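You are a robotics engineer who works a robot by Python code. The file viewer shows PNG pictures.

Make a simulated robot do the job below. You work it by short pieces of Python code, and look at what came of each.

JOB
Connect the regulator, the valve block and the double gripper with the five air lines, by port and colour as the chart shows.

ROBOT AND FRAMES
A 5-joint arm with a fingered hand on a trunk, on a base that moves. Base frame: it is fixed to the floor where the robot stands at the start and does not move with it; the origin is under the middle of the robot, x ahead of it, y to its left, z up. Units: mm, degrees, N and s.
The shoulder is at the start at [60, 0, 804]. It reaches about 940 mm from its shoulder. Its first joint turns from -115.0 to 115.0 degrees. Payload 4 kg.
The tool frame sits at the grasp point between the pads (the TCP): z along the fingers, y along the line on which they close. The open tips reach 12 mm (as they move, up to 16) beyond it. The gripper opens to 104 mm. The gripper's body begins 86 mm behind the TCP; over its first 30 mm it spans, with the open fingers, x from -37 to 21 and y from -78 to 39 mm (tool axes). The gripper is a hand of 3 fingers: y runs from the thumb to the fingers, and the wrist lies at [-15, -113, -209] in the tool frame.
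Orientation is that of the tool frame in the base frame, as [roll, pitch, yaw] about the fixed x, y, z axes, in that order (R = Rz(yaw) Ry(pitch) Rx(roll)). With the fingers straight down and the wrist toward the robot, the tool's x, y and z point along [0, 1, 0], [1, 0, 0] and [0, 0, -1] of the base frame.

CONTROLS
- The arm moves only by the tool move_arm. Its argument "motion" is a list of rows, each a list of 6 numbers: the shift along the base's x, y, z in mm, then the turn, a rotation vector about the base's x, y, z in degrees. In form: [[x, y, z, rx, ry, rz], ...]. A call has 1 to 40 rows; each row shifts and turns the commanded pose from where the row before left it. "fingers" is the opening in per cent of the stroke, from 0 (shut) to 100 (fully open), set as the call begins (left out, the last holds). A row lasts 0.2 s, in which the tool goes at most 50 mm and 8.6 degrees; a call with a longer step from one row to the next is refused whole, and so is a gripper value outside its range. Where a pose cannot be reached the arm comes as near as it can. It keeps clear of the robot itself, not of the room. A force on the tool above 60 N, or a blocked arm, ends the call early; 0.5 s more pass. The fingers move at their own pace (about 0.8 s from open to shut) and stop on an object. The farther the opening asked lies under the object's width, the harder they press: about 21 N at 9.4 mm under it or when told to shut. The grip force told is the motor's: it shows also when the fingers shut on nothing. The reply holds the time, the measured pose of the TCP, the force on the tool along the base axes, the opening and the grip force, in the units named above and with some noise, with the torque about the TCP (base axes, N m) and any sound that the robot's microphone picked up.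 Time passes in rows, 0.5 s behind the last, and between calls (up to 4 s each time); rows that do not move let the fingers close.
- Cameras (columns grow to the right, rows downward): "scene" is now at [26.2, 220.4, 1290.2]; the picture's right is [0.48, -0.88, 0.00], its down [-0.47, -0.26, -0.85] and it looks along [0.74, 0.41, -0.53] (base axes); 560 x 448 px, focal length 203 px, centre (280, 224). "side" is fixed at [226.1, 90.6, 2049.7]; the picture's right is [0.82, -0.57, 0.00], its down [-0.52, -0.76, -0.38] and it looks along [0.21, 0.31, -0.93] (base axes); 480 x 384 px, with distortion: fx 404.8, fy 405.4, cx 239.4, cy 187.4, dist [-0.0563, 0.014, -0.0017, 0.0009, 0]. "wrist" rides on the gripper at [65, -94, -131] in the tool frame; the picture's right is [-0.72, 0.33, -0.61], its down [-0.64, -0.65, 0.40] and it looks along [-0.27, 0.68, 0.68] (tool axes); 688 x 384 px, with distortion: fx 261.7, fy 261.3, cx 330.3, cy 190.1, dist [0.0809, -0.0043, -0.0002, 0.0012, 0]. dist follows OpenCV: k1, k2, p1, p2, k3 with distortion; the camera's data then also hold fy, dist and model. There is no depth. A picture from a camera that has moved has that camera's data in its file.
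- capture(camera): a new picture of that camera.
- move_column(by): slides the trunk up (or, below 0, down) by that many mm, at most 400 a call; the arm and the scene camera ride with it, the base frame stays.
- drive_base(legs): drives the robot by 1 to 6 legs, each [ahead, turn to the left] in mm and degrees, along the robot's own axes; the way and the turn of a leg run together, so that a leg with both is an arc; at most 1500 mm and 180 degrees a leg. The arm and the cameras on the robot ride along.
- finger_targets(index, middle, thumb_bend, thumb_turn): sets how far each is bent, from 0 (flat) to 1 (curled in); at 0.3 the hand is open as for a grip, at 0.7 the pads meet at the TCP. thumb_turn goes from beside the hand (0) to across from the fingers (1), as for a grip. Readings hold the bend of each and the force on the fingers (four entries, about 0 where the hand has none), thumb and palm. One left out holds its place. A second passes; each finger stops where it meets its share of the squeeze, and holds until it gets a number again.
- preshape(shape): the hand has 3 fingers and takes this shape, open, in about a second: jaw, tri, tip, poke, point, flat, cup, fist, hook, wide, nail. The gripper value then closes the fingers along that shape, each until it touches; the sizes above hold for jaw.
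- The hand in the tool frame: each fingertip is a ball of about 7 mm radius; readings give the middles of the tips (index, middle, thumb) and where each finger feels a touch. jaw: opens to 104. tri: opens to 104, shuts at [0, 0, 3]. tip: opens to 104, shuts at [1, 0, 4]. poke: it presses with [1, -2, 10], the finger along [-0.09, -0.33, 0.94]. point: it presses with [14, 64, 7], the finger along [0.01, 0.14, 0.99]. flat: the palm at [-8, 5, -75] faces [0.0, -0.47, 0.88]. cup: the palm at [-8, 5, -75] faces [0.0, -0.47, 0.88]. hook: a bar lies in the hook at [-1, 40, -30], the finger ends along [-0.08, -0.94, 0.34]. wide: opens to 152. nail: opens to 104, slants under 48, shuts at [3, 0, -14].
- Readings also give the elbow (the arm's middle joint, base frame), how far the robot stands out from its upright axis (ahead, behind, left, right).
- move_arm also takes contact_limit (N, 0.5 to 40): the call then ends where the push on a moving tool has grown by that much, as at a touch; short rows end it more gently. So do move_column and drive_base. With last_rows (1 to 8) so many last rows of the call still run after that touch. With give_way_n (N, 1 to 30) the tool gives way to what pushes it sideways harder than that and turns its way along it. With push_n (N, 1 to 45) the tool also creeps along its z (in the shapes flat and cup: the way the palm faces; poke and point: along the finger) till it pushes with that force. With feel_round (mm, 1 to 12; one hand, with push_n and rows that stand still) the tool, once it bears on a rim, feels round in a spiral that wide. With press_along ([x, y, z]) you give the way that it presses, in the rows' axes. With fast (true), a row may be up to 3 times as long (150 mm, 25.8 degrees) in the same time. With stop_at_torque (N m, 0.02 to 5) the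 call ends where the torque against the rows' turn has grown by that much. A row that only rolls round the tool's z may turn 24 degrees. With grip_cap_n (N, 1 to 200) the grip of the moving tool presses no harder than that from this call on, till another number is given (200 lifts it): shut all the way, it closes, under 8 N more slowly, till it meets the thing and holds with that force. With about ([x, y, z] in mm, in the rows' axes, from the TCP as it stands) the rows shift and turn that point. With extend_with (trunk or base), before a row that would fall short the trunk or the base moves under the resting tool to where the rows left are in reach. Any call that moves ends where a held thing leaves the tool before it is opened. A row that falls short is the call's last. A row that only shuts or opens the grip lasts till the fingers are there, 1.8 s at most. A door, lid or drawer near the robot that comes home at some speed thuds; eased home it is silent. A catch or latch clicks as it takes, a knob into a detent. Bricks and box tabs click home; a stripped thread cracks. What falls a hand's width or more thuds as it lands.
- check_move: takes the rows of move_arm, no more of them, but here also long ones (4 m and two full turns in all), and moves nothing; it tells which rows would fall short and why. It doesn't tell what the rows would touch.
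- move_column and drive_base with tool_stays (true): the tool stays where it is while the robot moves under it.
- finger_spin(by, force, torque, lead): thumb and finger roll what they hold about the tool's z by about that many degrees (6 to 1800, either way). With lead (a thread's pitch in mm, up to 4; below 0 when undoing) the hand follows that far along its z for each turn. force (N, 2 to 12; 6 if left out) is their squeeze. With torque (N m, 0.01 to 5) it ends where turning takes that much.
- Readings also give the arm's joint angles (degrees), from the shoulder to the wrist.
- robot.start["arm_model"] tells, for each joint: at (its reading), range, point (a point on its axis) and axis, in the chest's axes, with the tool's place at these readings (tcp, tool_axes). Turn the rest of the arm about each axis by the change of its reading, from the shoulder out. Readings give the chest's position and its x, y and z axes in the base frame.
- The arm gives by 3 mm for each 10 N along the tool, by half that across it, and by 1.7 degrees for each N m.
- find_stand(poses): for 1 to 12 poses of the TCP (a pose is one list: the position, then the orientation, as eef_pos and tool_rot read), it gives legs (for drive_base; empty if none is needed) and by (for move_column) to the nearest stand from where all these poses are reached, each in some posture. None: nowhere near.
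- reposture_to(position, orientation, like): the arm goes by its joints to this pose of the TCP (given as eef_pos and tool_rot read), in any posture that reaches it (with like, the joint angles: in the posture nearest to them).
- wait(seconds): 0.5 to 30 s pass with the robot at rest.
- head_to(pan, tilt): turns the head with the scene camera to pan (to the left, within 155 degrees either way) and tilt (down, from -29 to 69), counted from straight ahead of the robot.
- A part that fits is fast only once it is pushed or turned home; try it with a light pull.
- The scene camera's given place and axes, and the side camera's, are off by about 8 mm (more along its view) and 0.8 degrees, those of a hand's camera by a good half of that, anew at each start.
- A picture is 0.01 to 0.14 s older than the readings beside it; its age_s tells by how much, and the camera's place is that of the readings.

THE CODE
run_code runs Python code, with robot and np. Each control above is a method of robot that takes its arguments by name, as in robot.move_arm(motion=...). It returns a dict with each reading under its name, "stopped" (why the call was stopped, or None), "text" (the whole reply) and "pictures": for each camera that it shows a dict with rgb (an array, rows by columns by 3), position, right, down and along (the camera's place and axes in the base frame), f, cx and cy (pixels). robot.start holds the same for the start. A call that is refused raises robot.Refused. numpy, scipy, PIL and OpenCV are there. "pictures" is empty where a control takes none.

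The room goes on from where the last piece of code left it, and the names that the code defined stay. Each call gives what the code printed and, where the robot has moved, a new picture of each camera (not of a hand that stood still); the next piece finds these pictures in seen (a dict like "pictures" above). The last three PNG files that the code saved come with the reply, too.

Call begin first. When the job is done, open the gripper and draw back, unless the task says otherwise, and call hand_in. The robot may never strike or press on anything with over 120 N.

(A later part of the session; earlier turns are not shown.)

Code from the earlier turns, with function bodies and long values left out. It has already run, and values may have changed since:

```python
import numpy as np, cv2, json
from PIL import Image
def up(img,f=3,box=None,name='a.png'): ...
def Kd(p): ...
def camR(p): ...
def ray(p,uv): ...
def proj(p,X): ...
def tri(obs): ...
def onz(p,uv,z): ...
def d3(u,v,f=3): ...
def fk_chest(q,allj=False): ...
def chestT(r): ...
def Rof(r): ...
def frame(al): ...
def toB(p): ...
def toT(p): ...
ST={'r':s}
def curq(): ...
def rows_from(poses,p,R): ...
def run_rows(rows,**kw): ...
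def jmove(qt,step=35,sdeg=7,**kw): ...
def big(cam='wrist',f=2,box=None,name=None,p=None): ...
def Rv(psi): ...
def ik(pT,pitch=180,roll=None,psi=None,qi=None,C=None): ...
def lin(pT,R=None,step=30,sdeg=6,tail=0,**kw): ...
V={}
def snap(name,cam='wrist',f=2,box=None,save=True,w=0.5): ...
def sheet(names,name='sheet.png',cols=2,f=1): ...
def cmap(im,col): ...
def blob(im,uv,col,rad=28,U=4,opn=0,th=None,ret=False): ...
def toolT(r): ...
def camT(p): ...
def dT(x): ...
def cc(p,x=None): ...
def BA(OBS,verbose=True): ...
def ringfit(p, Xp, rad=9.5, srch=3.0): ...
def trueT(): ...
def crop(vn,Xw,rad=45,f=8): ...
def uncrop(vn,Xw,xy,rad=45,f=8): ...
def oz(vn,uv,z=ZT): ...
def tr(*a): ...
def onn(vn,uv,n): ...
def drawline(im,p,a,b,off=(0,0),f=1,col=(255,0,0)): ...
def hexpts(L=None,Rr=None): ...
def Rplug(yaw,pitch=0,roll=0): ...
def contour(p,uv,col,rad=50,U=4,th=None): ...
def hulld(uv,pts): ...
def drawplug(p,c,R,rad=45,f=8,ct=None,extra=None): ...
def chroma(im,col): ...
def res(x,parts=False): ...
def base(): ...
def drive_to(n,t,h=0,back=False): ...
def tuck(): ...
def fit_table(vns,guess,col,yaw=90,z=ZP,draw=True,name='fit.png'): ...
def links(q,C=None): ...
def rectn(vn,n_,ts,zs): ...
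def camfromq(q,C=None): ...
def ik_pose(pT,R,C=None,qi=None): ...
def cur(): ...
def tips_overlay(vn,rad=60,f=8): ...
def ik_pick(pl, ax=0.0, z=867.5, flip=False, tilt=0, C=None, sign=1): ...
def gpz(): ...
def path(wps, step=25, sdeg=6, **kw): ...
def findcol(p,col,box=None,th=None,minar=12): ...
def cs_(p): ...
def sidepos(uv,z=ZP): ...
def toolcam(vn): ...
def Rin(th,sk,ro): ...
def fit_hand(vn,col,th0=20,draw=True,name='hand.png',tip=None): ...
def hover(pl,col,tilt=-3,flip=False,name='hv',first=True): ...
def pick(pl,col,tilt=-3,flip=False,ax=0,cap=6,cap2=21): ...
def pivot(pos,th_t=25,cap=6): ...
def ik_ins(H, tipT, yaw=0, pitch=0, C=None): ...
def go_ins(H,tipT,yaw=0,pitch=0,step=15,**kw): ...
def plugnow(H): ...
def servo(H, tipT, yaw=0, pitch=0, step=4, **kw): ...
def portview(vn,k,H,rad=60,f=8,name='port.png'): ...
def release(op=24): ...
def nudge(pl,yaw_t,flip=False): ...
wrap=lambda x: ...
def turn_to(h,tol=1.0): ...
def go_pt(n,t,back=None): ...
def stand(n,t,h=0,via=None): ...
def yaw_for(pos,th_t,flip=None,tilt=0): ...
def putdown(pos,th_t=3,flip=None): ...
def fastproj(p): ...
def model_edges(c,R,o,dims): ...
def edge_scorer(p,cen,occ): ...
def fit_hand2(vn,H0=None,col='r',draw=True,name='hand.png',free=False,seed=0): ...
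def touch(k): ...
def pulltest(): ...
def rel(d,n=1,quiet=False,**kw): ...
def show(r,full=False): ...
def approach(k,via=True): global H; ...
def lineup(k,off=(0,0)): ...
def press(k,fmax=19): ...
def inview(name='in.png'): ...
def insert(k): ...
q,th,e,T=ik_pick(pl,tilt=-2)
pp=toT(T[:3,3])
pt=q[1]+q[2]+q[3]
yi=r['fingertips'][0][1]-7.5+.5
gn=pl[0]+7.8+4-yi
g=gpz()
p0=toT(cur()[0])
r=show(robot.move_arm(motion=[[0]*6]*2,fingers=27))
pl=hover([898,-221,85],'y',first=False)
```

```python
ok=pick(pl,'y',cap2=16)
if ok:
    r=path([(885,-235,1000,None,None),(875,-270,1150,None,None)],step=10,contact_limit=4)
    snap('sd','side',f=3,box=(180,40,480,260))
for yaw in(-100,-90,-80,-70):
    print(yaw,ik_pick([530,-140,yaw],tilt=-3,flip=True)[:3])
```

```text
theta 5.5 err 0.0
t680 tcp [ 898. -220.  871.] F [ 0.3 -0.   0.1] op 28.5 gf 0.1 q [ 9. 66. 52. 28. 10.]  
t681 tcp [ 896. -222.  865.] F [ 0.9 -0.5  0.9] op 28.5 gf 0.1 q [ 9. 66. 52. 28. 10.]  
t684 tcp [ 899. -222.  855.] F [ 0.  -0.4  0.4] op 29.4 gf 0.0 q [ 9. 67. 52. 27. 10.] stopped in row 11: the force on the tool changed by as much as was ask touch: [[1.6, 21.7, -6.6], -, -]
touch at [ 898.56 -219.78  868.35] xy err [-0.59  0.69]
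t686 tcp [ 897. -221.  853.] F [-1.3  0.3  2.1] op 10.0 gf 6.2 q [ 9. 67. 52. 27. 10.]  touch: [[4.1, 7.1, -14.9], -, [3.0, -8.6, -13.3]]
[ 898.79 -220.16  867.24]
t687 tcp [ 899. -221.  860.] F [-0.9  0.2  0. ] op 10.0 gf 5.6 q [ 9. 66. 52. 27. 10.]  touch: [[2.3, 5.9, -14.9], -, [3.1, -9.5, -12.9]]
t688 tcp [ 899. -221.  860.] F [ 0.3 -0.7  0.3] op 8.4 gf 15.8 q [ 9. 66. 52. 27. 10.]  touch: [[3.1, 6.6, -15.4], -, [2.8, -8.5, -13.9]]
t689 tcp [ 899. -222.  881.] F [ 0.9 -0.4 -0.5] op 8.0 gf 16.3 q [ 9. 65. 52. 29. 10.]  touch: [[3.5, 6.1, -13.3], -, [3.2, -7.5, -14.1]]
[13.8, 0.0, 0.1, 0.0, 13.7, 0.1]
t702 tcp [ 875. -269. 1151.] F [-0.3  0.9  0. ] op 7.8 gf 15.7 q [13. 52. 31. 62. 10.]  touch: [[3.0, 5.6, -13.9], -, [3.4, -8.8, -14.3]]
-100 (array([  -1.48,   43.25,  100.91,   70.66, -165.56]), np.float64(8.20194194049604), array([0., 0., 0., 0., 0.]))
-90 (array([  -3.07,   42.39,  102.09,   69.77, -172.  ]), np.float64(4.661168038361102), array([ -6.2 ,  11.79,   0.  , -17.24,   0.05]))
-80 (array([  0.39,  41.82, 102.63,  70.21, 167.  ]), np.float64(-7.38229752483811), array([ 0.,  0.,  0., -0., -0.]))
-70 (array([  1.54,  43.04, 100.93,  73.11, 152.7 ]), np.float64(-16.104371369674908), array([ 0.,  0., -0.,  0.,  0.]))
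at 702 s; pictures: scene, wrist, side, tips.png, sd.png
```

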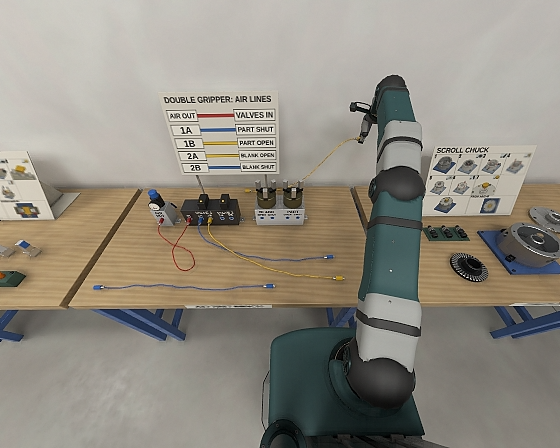

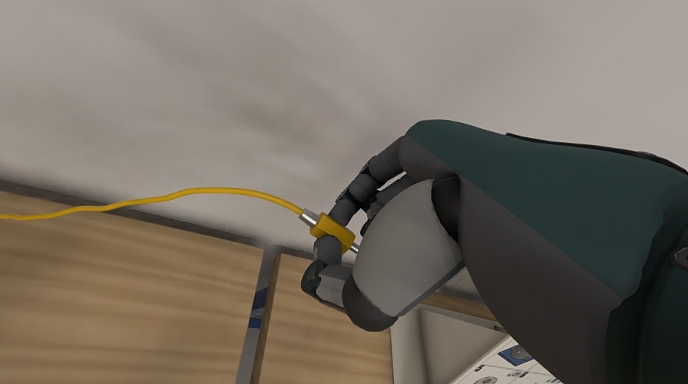

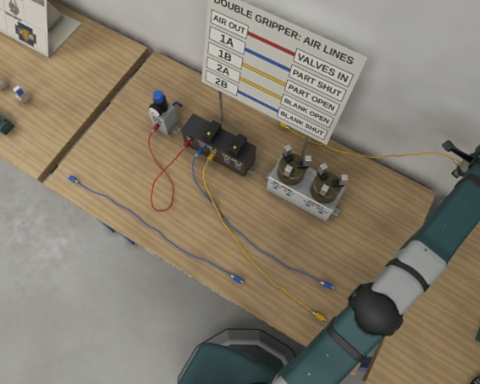

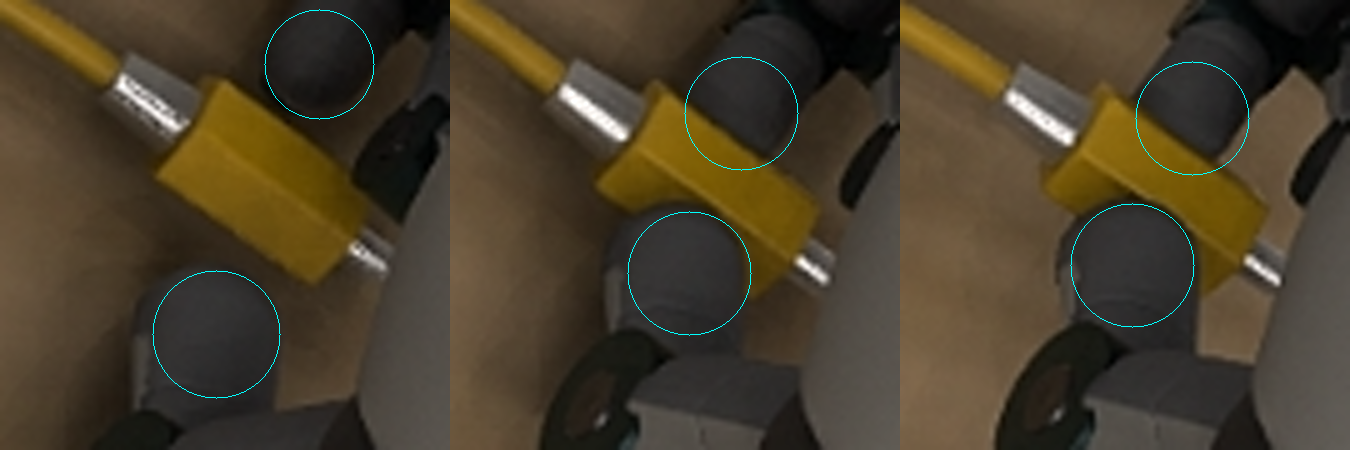

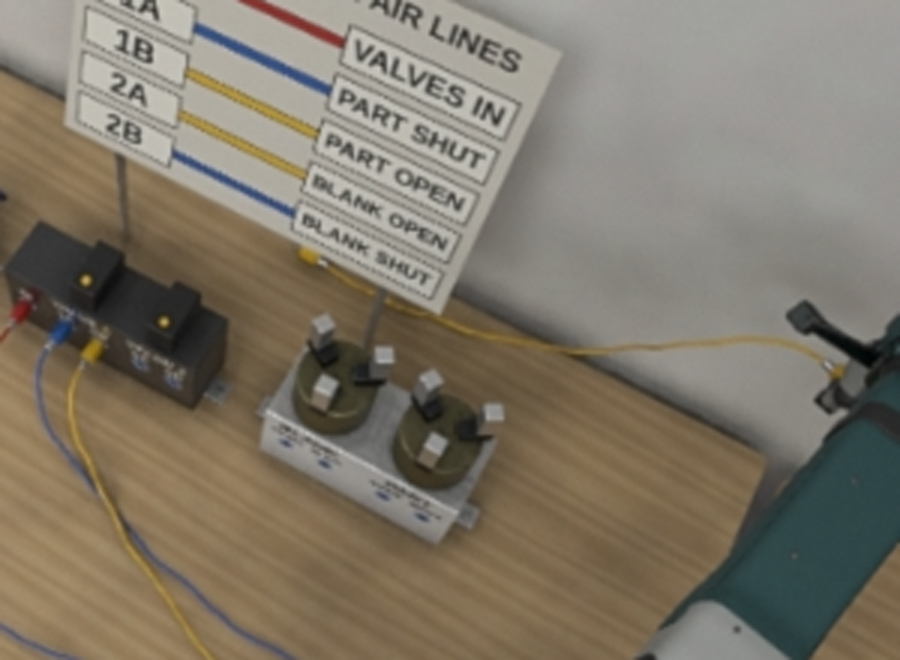

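```python
r=show(robot.move_column(by=345,contact_limit=4));print(base())
snap('h0',w=2,save=False);snap('hs','side',f=3,box=(180,40,480,260),w=0)
```

```text
t724 tcp [ 874. -268. 1496.] F [ 0.7 -1.   0.1] op 7.7 gf 16.0 q [13. 52. 31. 62. 10.]  touch: [[3.6, 6.4, -14.5], -, [2.1, -7.6, -14.0]]
[  82.19 -126.84    0.02 1451.4 ]
at 727 s; pictures: scene, wrist, side, hs.png
```

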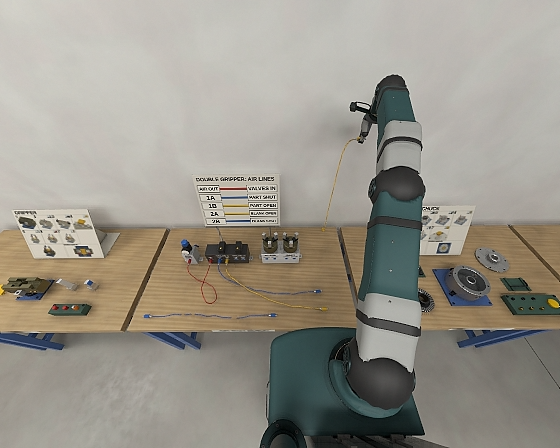

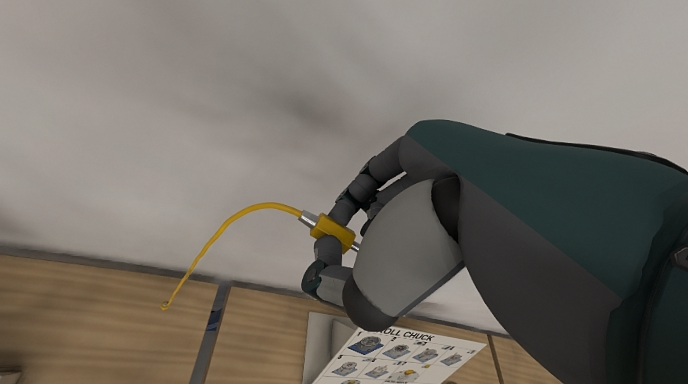

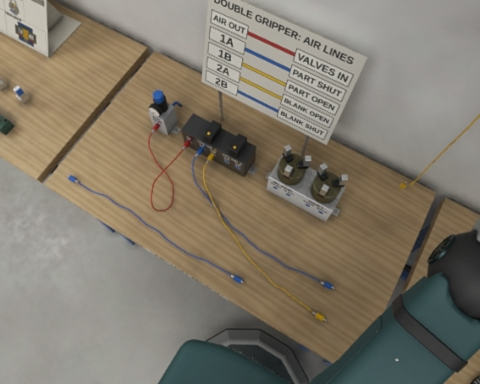

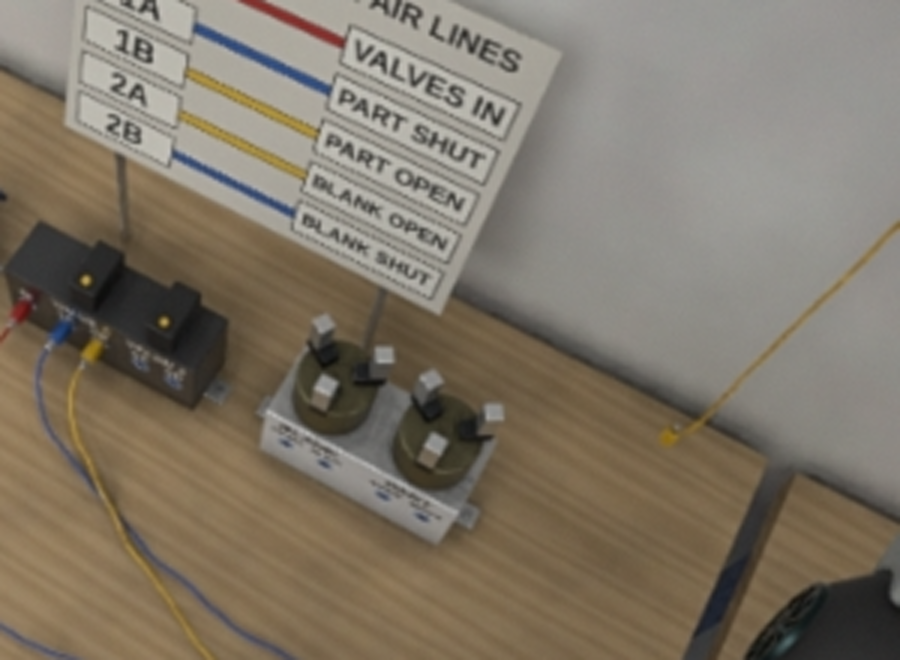

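```python
r=path([(800,-270,1510,None,None),(600,-250,1515,155,-5),(500,0,1515,165,20),(480,245,1510,170,48)],step=14)
snap('h0',w=3,save=True);snap('hs','side',f=3,box=(60,100,400,360),w=0)
print(findcol(V['h0'],'y',th=36,minar=6))
```

```text
t744 tcp [ 479.  246. 1509.] F [-0.7  0.2 -0.1] op 7.5 gf 16.6 q [-44.  14.  87.  69.  48.]  touch: [[4.0, 6.1, -14.3], -, [2.4, -7.6, -15.0]]
[([275.2, 202.0], 50), ([331.8, 230.1], 452)]
at 747 s; pictures: scene, wrist, side, h0.png, hs.png
```

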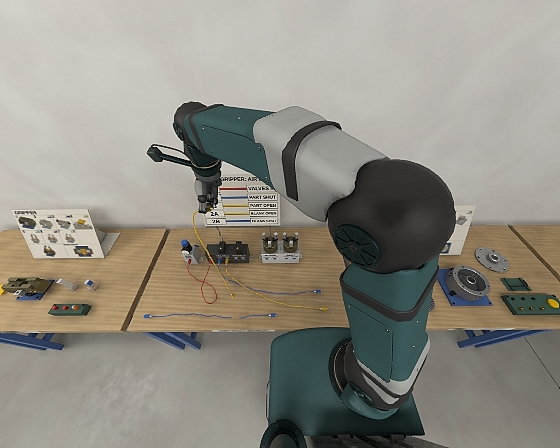

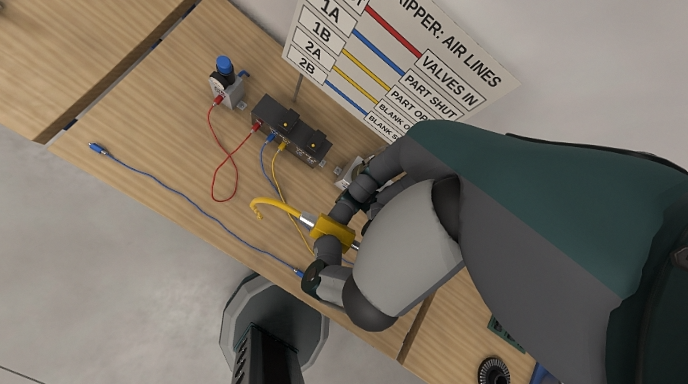

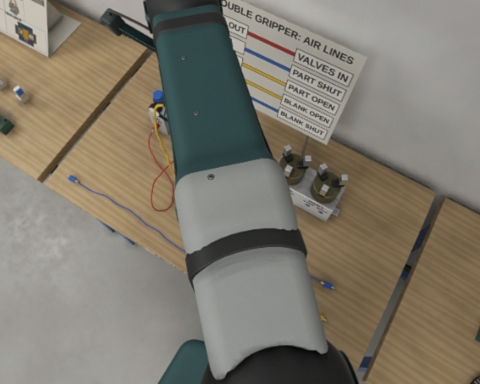

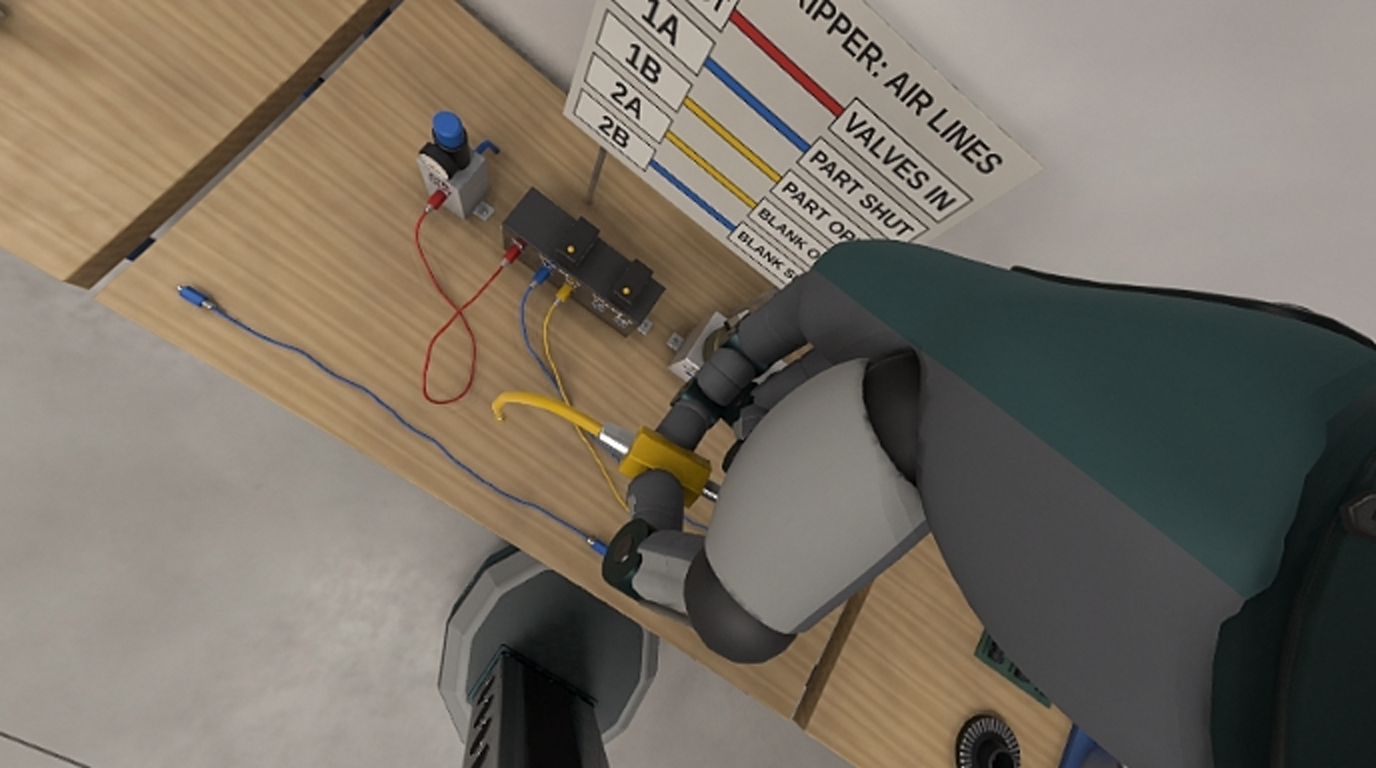

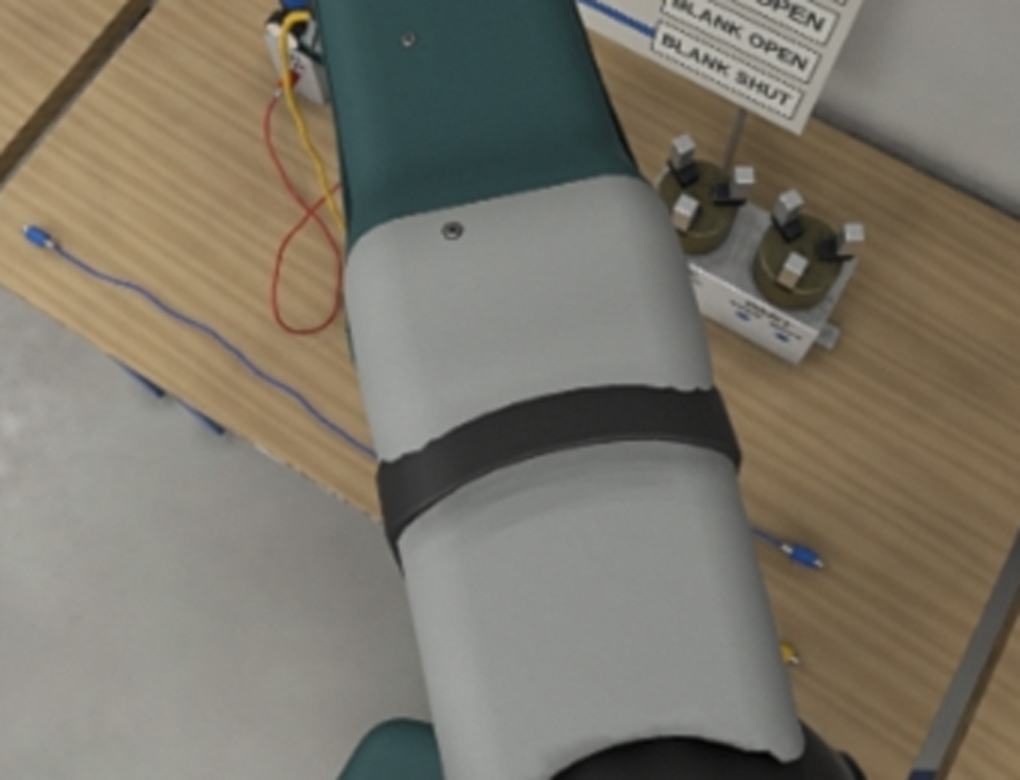

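```python
print(oz('h0',(249.5,208),915))
r=path([(480,240,1480,170,47),(478,120,1345,165,35),(540,-70,1140,160,10)],step=10)
snap('hs','side',f=3,box=(100,100,440,360));snap('h0',w=0)
```

```text
[478.63 320.03 915.  ]
t763 tcp [ 541.  -71. 1140.] F [ 0.2 -1.1 -0.9] op 7.5 gf 15.9 q [ -5.  36. 130.  -6.  10.]  touch: [[4.3, 5.6, -13.8], -, [2.2, -8.5, -14.7]]
at 764 s; pictures: scene, wrist, side, hs.png, h0.png
```

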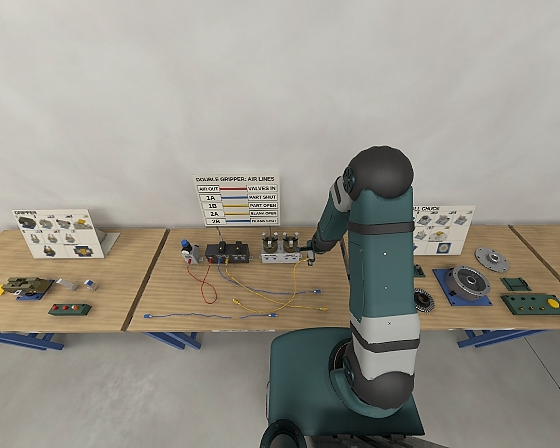

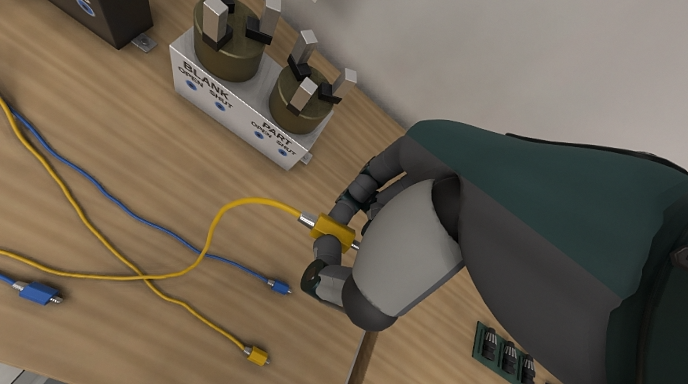

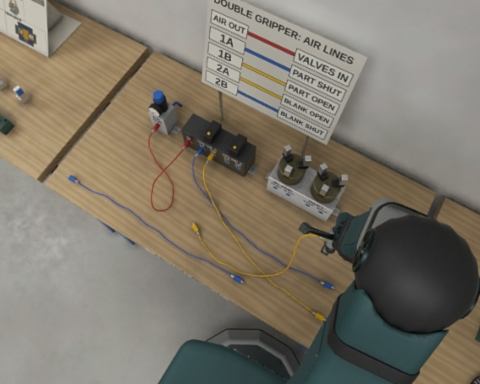

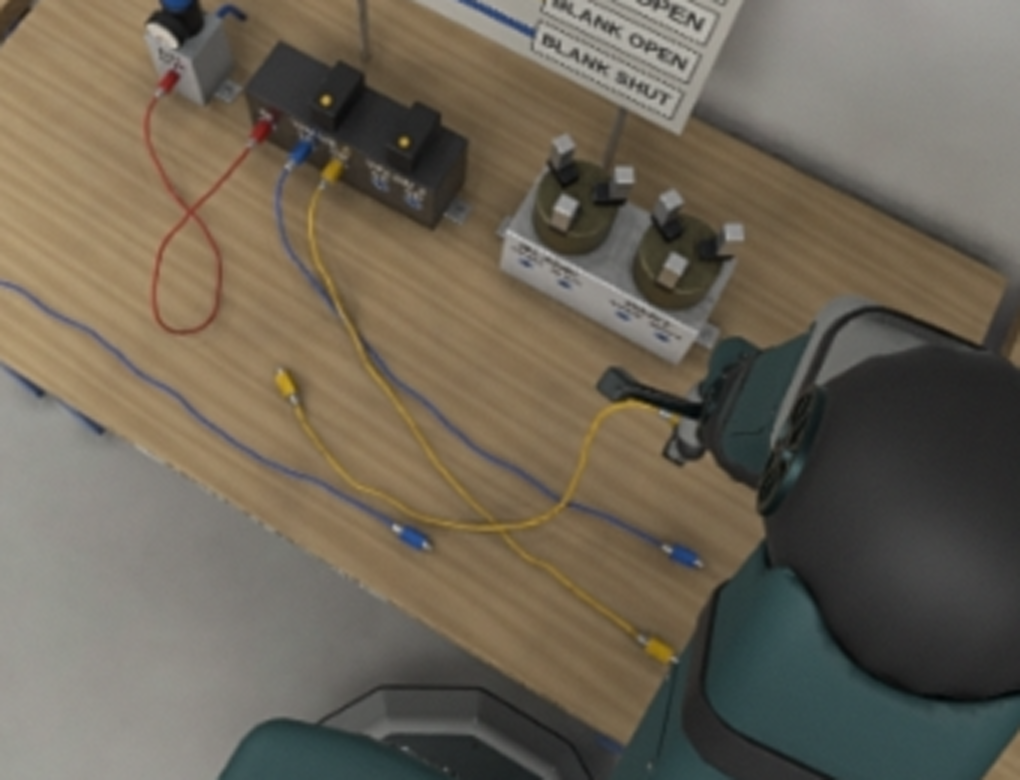

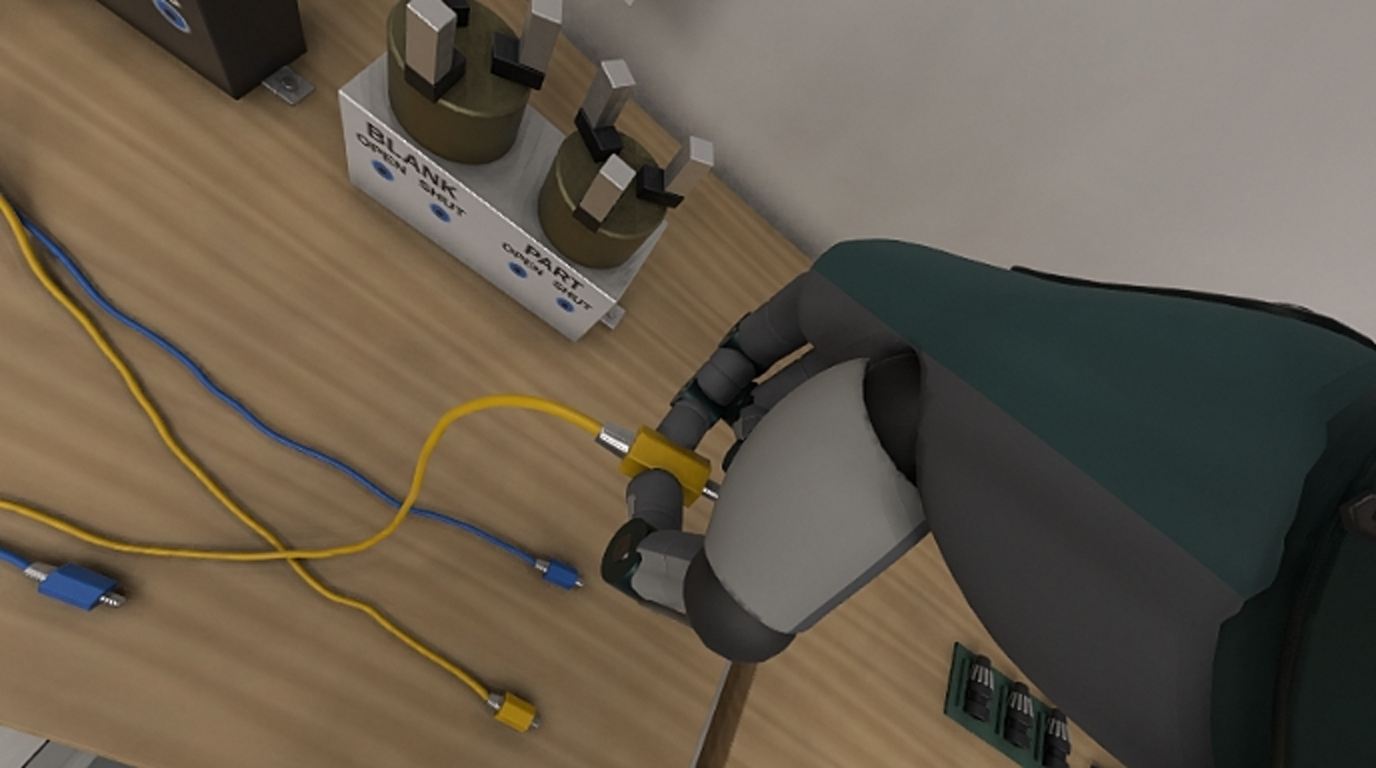

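```python
r=path([(620,-230,1000,150,-8),(640,-345,950,146,-18)],step=10)
snap('hs','side',f=3,box=(100,100,440,360))
```

```text
t771 tcp [ 637. -345.  953.] F [-0.5  0.  -0.3] op 7.5 gf 16.0 q [ 24.  74.  95. -23. -18.]  touch: [[4.8, 5.9, -13.8], -, [3.1, -8.5, -15.4]]
at 772 s; pictures: scene, wrist, side, hs.png
```

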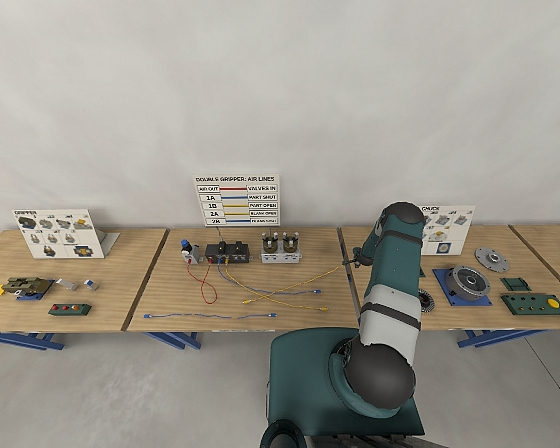

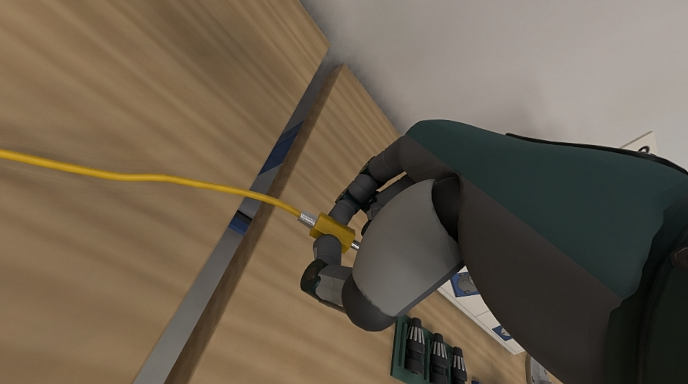

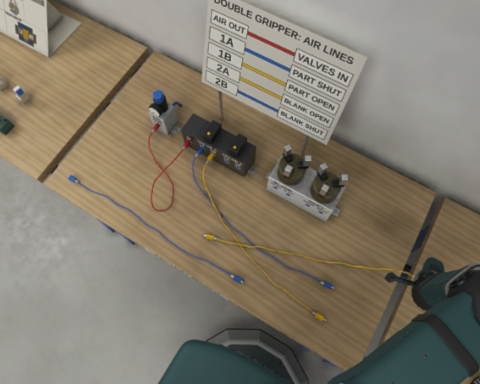

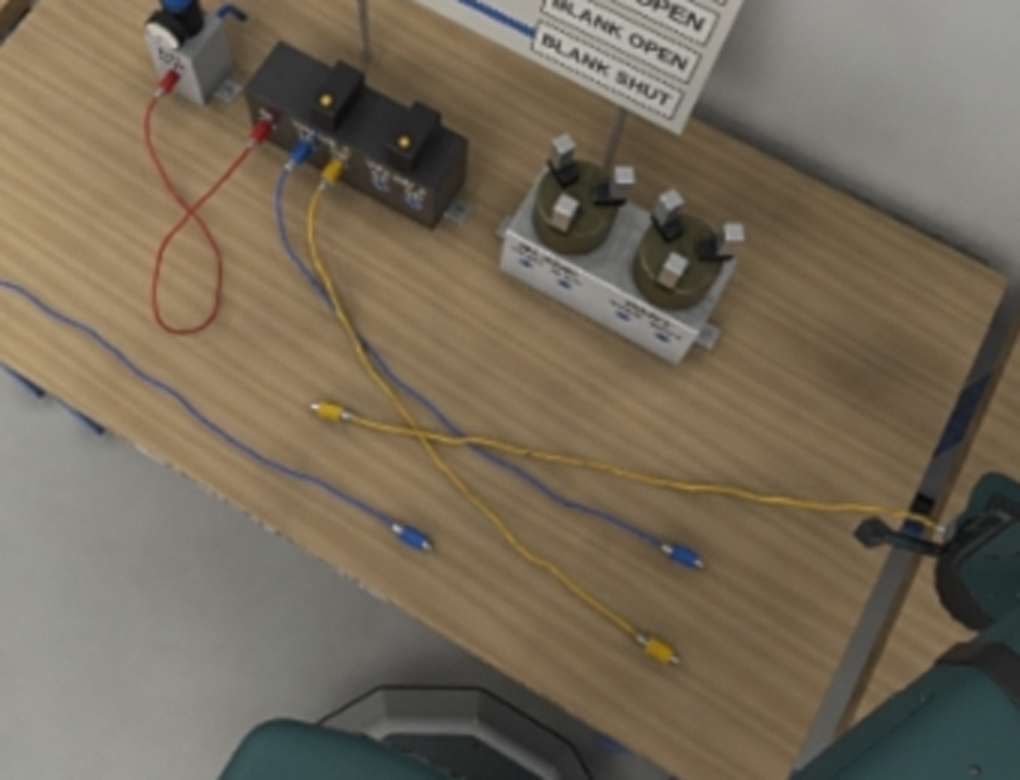

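```python
snap('sd','side',f=3);snap('sc','scene',f=2,w=0);snap('wr','wrist',f=2,w=0)
print(base(),curq(),toT(cur()[0]))
```

```text
[  82.28 -126.88    0.02 1451.3 ] [ 24.2  74.1  94.8 -22.6 -18.2] [ 636.76 -345.74  952.64]
at 772 s; pictures: scene, wrist, side, sd.png, sc.png, wr.png
```

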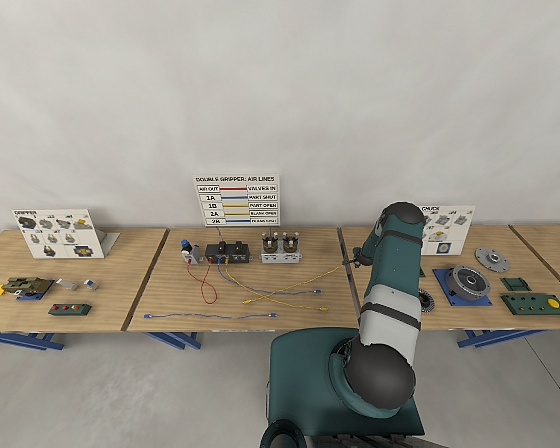

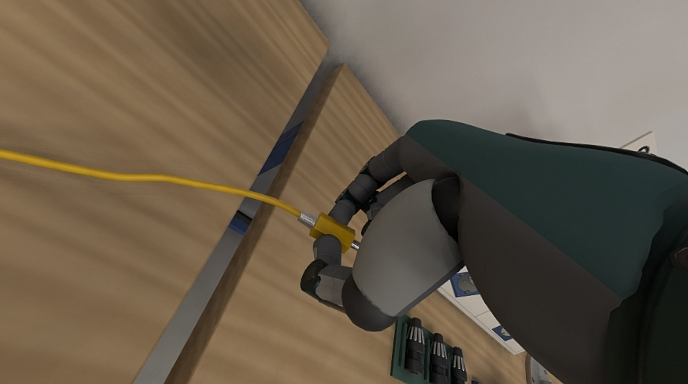

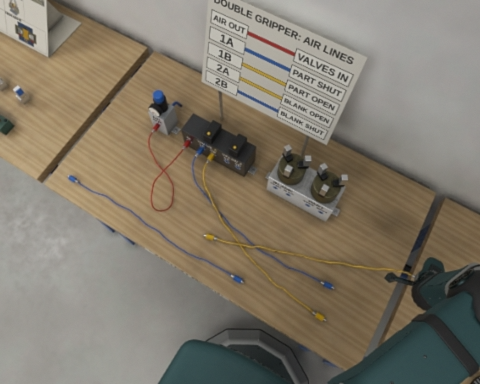

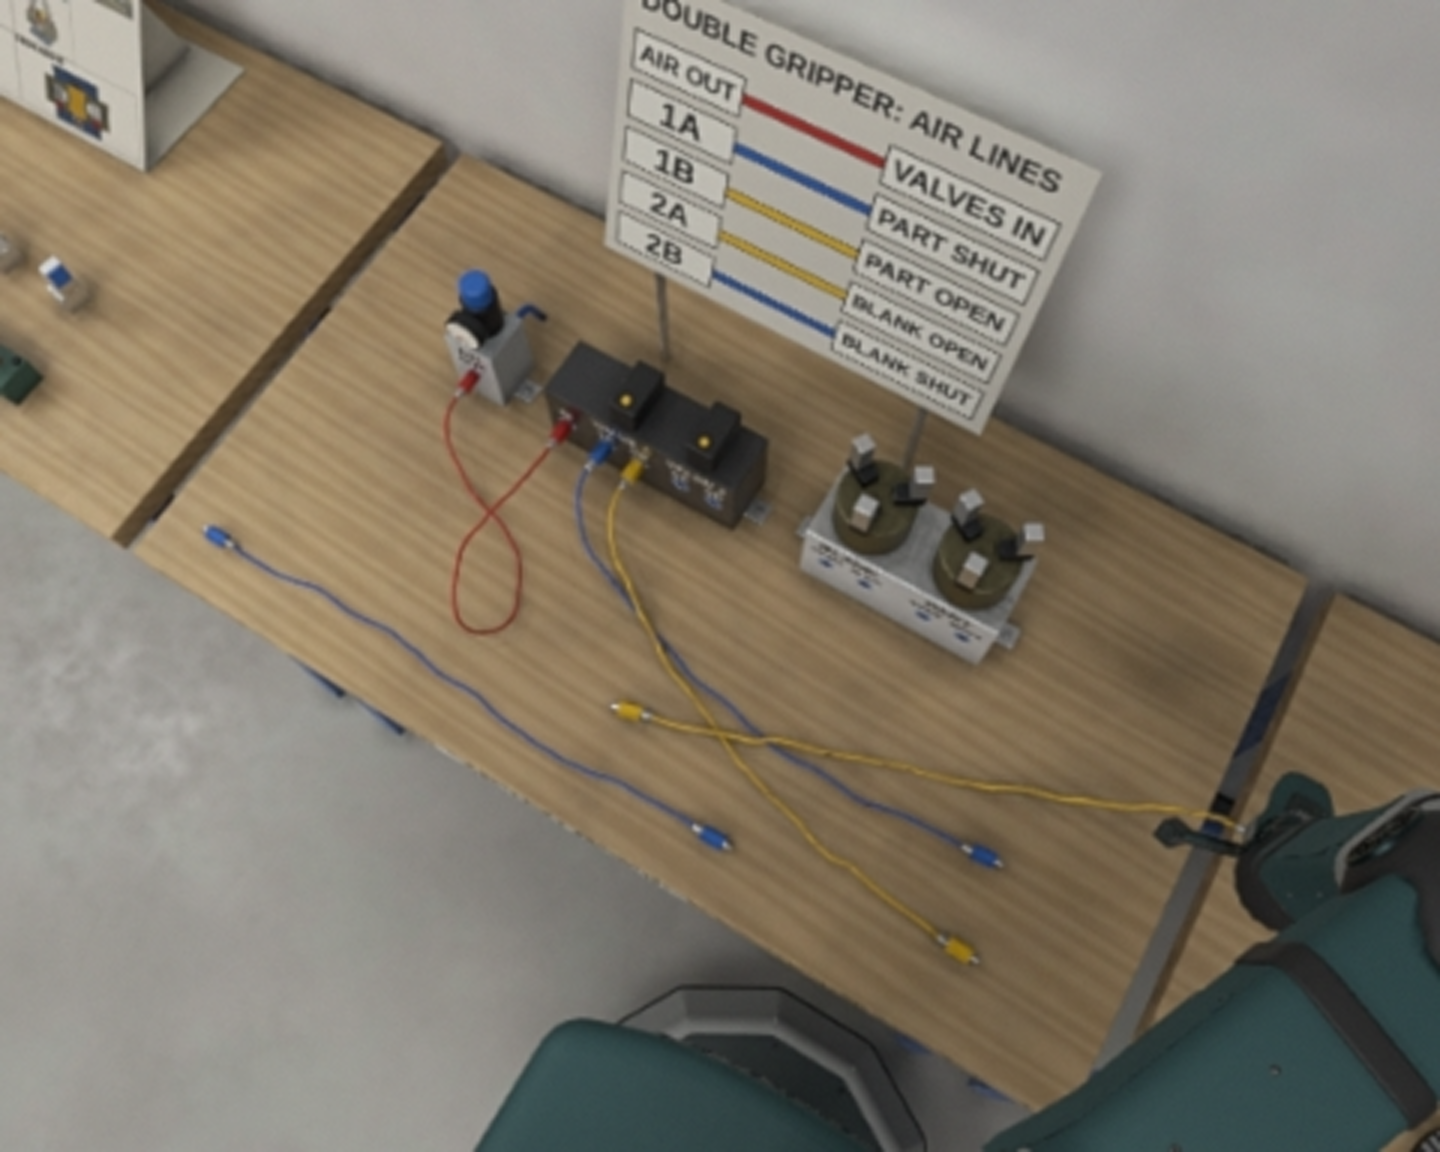

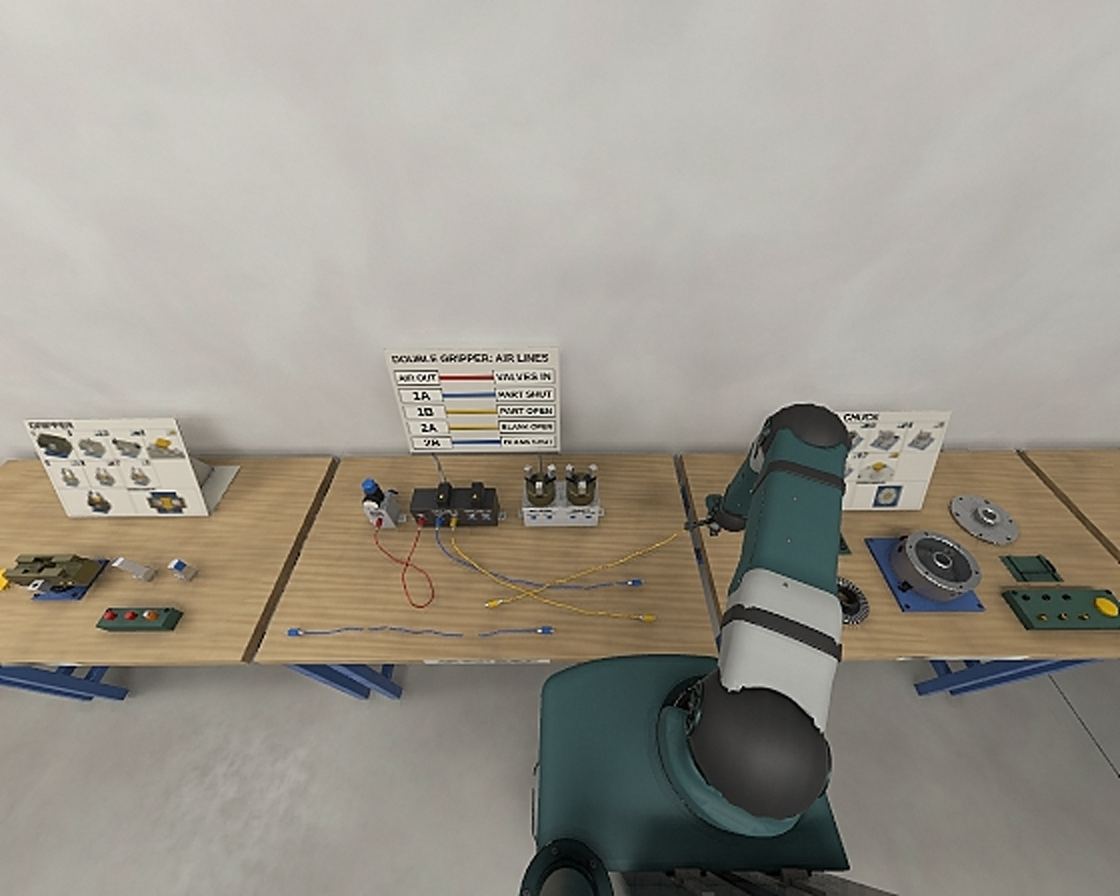

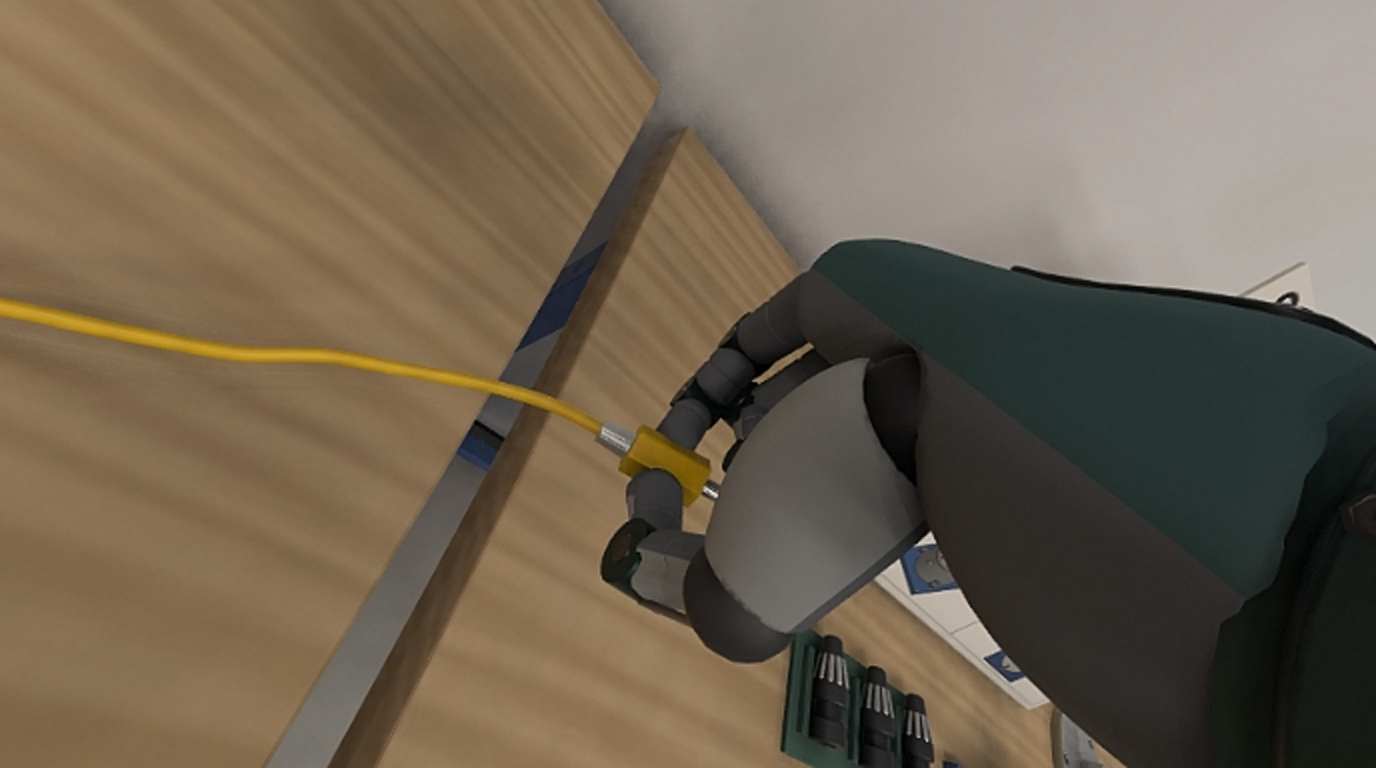

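```python
for th in (-5,0,5,10):
    y=yaw_for([640,-260],th,False);q,t_,e,T=ik_pick([640,-260,y]);print(th,y,q,np.abs(e).max())
p,R=cur();print(toT(R[:,0]),toT(R[:,1]),toT(R[:,2]))
print(ST['r']['touches'] if 'touches' in ST['r'] else ST['r'].keys())
```

```text
-5 80.12211592174644 [ 16.51  90.02  85.71 -33.03  -8.29] 4.547473508864641e-13
0 73.07216657319998 [ 16.96  90.13  85.75 -32.88  -0.01] 3.410605131648481e-13
5 66.06245565954572 [ 17.37  90.42  85.97 -33.68   8.26] 1.1723955140041653e-13
10 59.32863549981623 [ 17.73  90.91  86.32 -35.38  16.32] 2.2737367544323206e-13
[ 0.15  0.97 -0.17] [ 0.98 -0.17 -0.08] [-0.11 -0.16 -0.98]
dict_keys(['stopped', 'text', 'clock', 'eef_pos', 'tool_rot', 'contact_force', 'mean force', 'ft_torque', 'opening', 'gripper_force', 'shape', 'bend', 'finger forces', 'fingertips', 'touch', 'joint angles', 'elbow', 'trunk travel left (down, up)', 'robot x, y, heading', 'stands out', 'chest position', 'chest axes', 'head pan, tilt', 'pictures'])
at 772 s; pictures: none, as the robot has not moved
```

```python
path([(640,-275,945,146,-5)],step=10,contact_limit=4)
y2R=putdown([640,-262],th_t=0,flip=False)
p=toT(cur()[0]);path([(p[0]-20,p[1],p[2]+70,None,None)],step=15)
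snap('wr',f=2)
```

```text
t776 tcp [ 640. -274.  947.] F [ 0.2 -0.1 -0.5] op 7.2 gf 15.3 q [ 18.  74.  99. -27.  -5.]  touch: [[4.0, 6.1, -13.7], -, [2.6, -8.4, -15.2]]
yaw 72.8356345595676 [ 17.19  90.14  85.66 -32.8   -0.  ] 4.8718080381749185e-09 [ 0. -0.  0. -0. -0.]
t777 tcp [ 639. -264.  880.] F [0.1 0.4 0. ] op 7.1 gf 16.0 q [ 17.  85.  91. -33.  -0.]  touch: [[4.2, 5.8, -13.9], -, [3.2, -7.0, -14.7]]
t778 tcp [ 641. -266.  862.] F [-0.5  0.3  0. ] op 7.1 gf 16.1 q [ 17.  89.  87. -33.  -0.]  touch: [[4.2, 5.3, -13.2], -, [2.7, -8.3, -15.2]]
t781 tcp [ 639. -267.  856.] F [-0.7 -0.4  1.2] op 8.3 gf 5.8 q [ 17.  90.  86. -33.   0.] stopped in row 10: the force on the tool changed by as much as was ask touch: [[3.1, 5.7, -13.7], -, [2.8, -7.8, -14.8]]
[ 639.97 -264.43  870.47]
t782 tcp [ 639. -267.  855.] F [-0.7  0.2 -0.4] op 30.8 gf 0.1 q [ 17.  90.  86. -33.   0.]  
t784 tcp [ 640. -268.  880.] F [0.3 0.3 0.1] op 30.8 gf 0.0 q [ 17.  86.  90. -33.   0.]  
t785 tcp [ 621. -270.  949.] F [-0.7 -0.7  0.5] op 30.8 gf 0.0 q [ 18.  74. 104. -35.  -0.]
at 786 s; pictures: scene, wrist, side, wr.png
```

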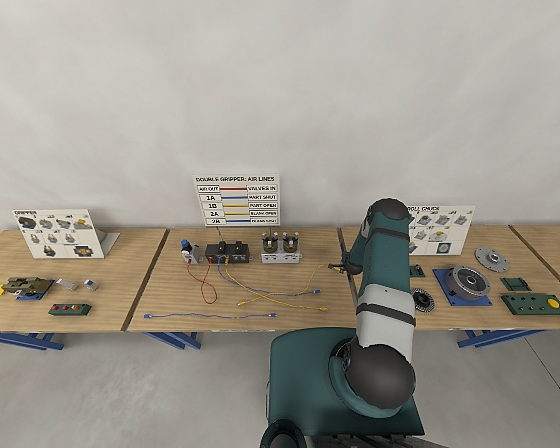

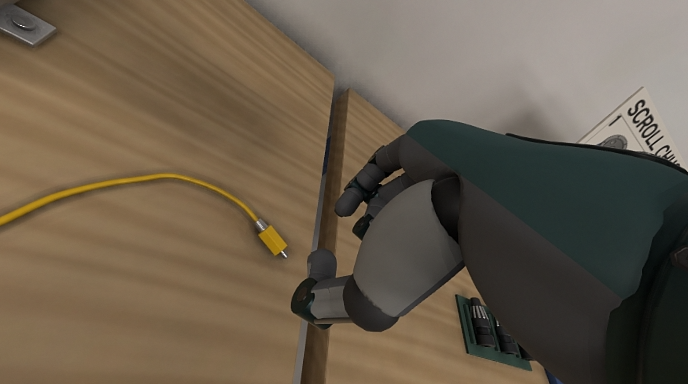

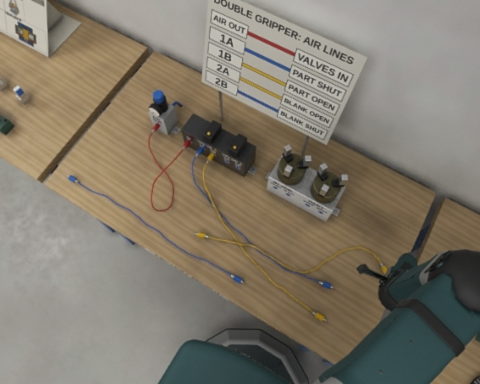

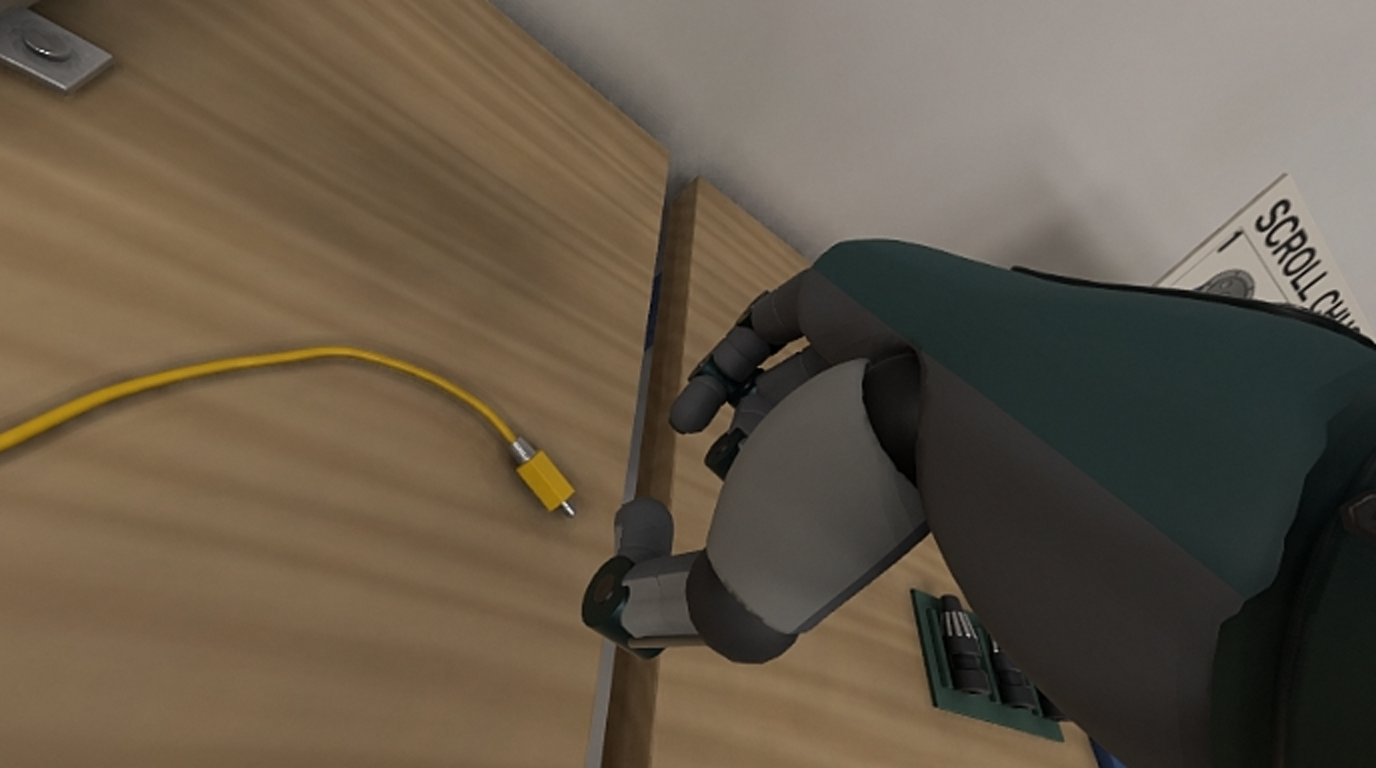

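```python
path([(560,-230,1100,160,0)],step=30)
jmove([0,15,115,50,0])
print(toT(cur()[0]))
r=show(robot.move_column(by=1255-base()[3]));print(base())
snap('sd','side',f=6,box=(150,190,290,300))
print(sidepos((202,236)),sidepos((196,235)),sidepos((209,237)))
```

```text
t787 tcp [ 558. -228. 1104.] F [-0.2  0.5  0. ] op 30.8 gf 0.1 q [ 16.  43. 123.  -6.   0.]  
t789 tcp [ 526. -110. 1336.] F [1.1 0.4 0.7] op 30.8 gf 0.2 q [ -0.  15. 115.  50.   0.]  
[ 525.48 -109.6  1335.84]
t792 tcp [ 527. -111. 1139.] F [-0.4  0.5  0. ] op 30.8 gf 0.1 q [ -0.  15. 115.  50.   0.]  
[  81.81 -127.66    0.02 1257.7 ]
[457.47 247.62 867.  ] [450.78 264.79 867.  ] [465.69 227.92 867.  ]
at 793 s; pictures: scene, wrist, side, sd.png
```

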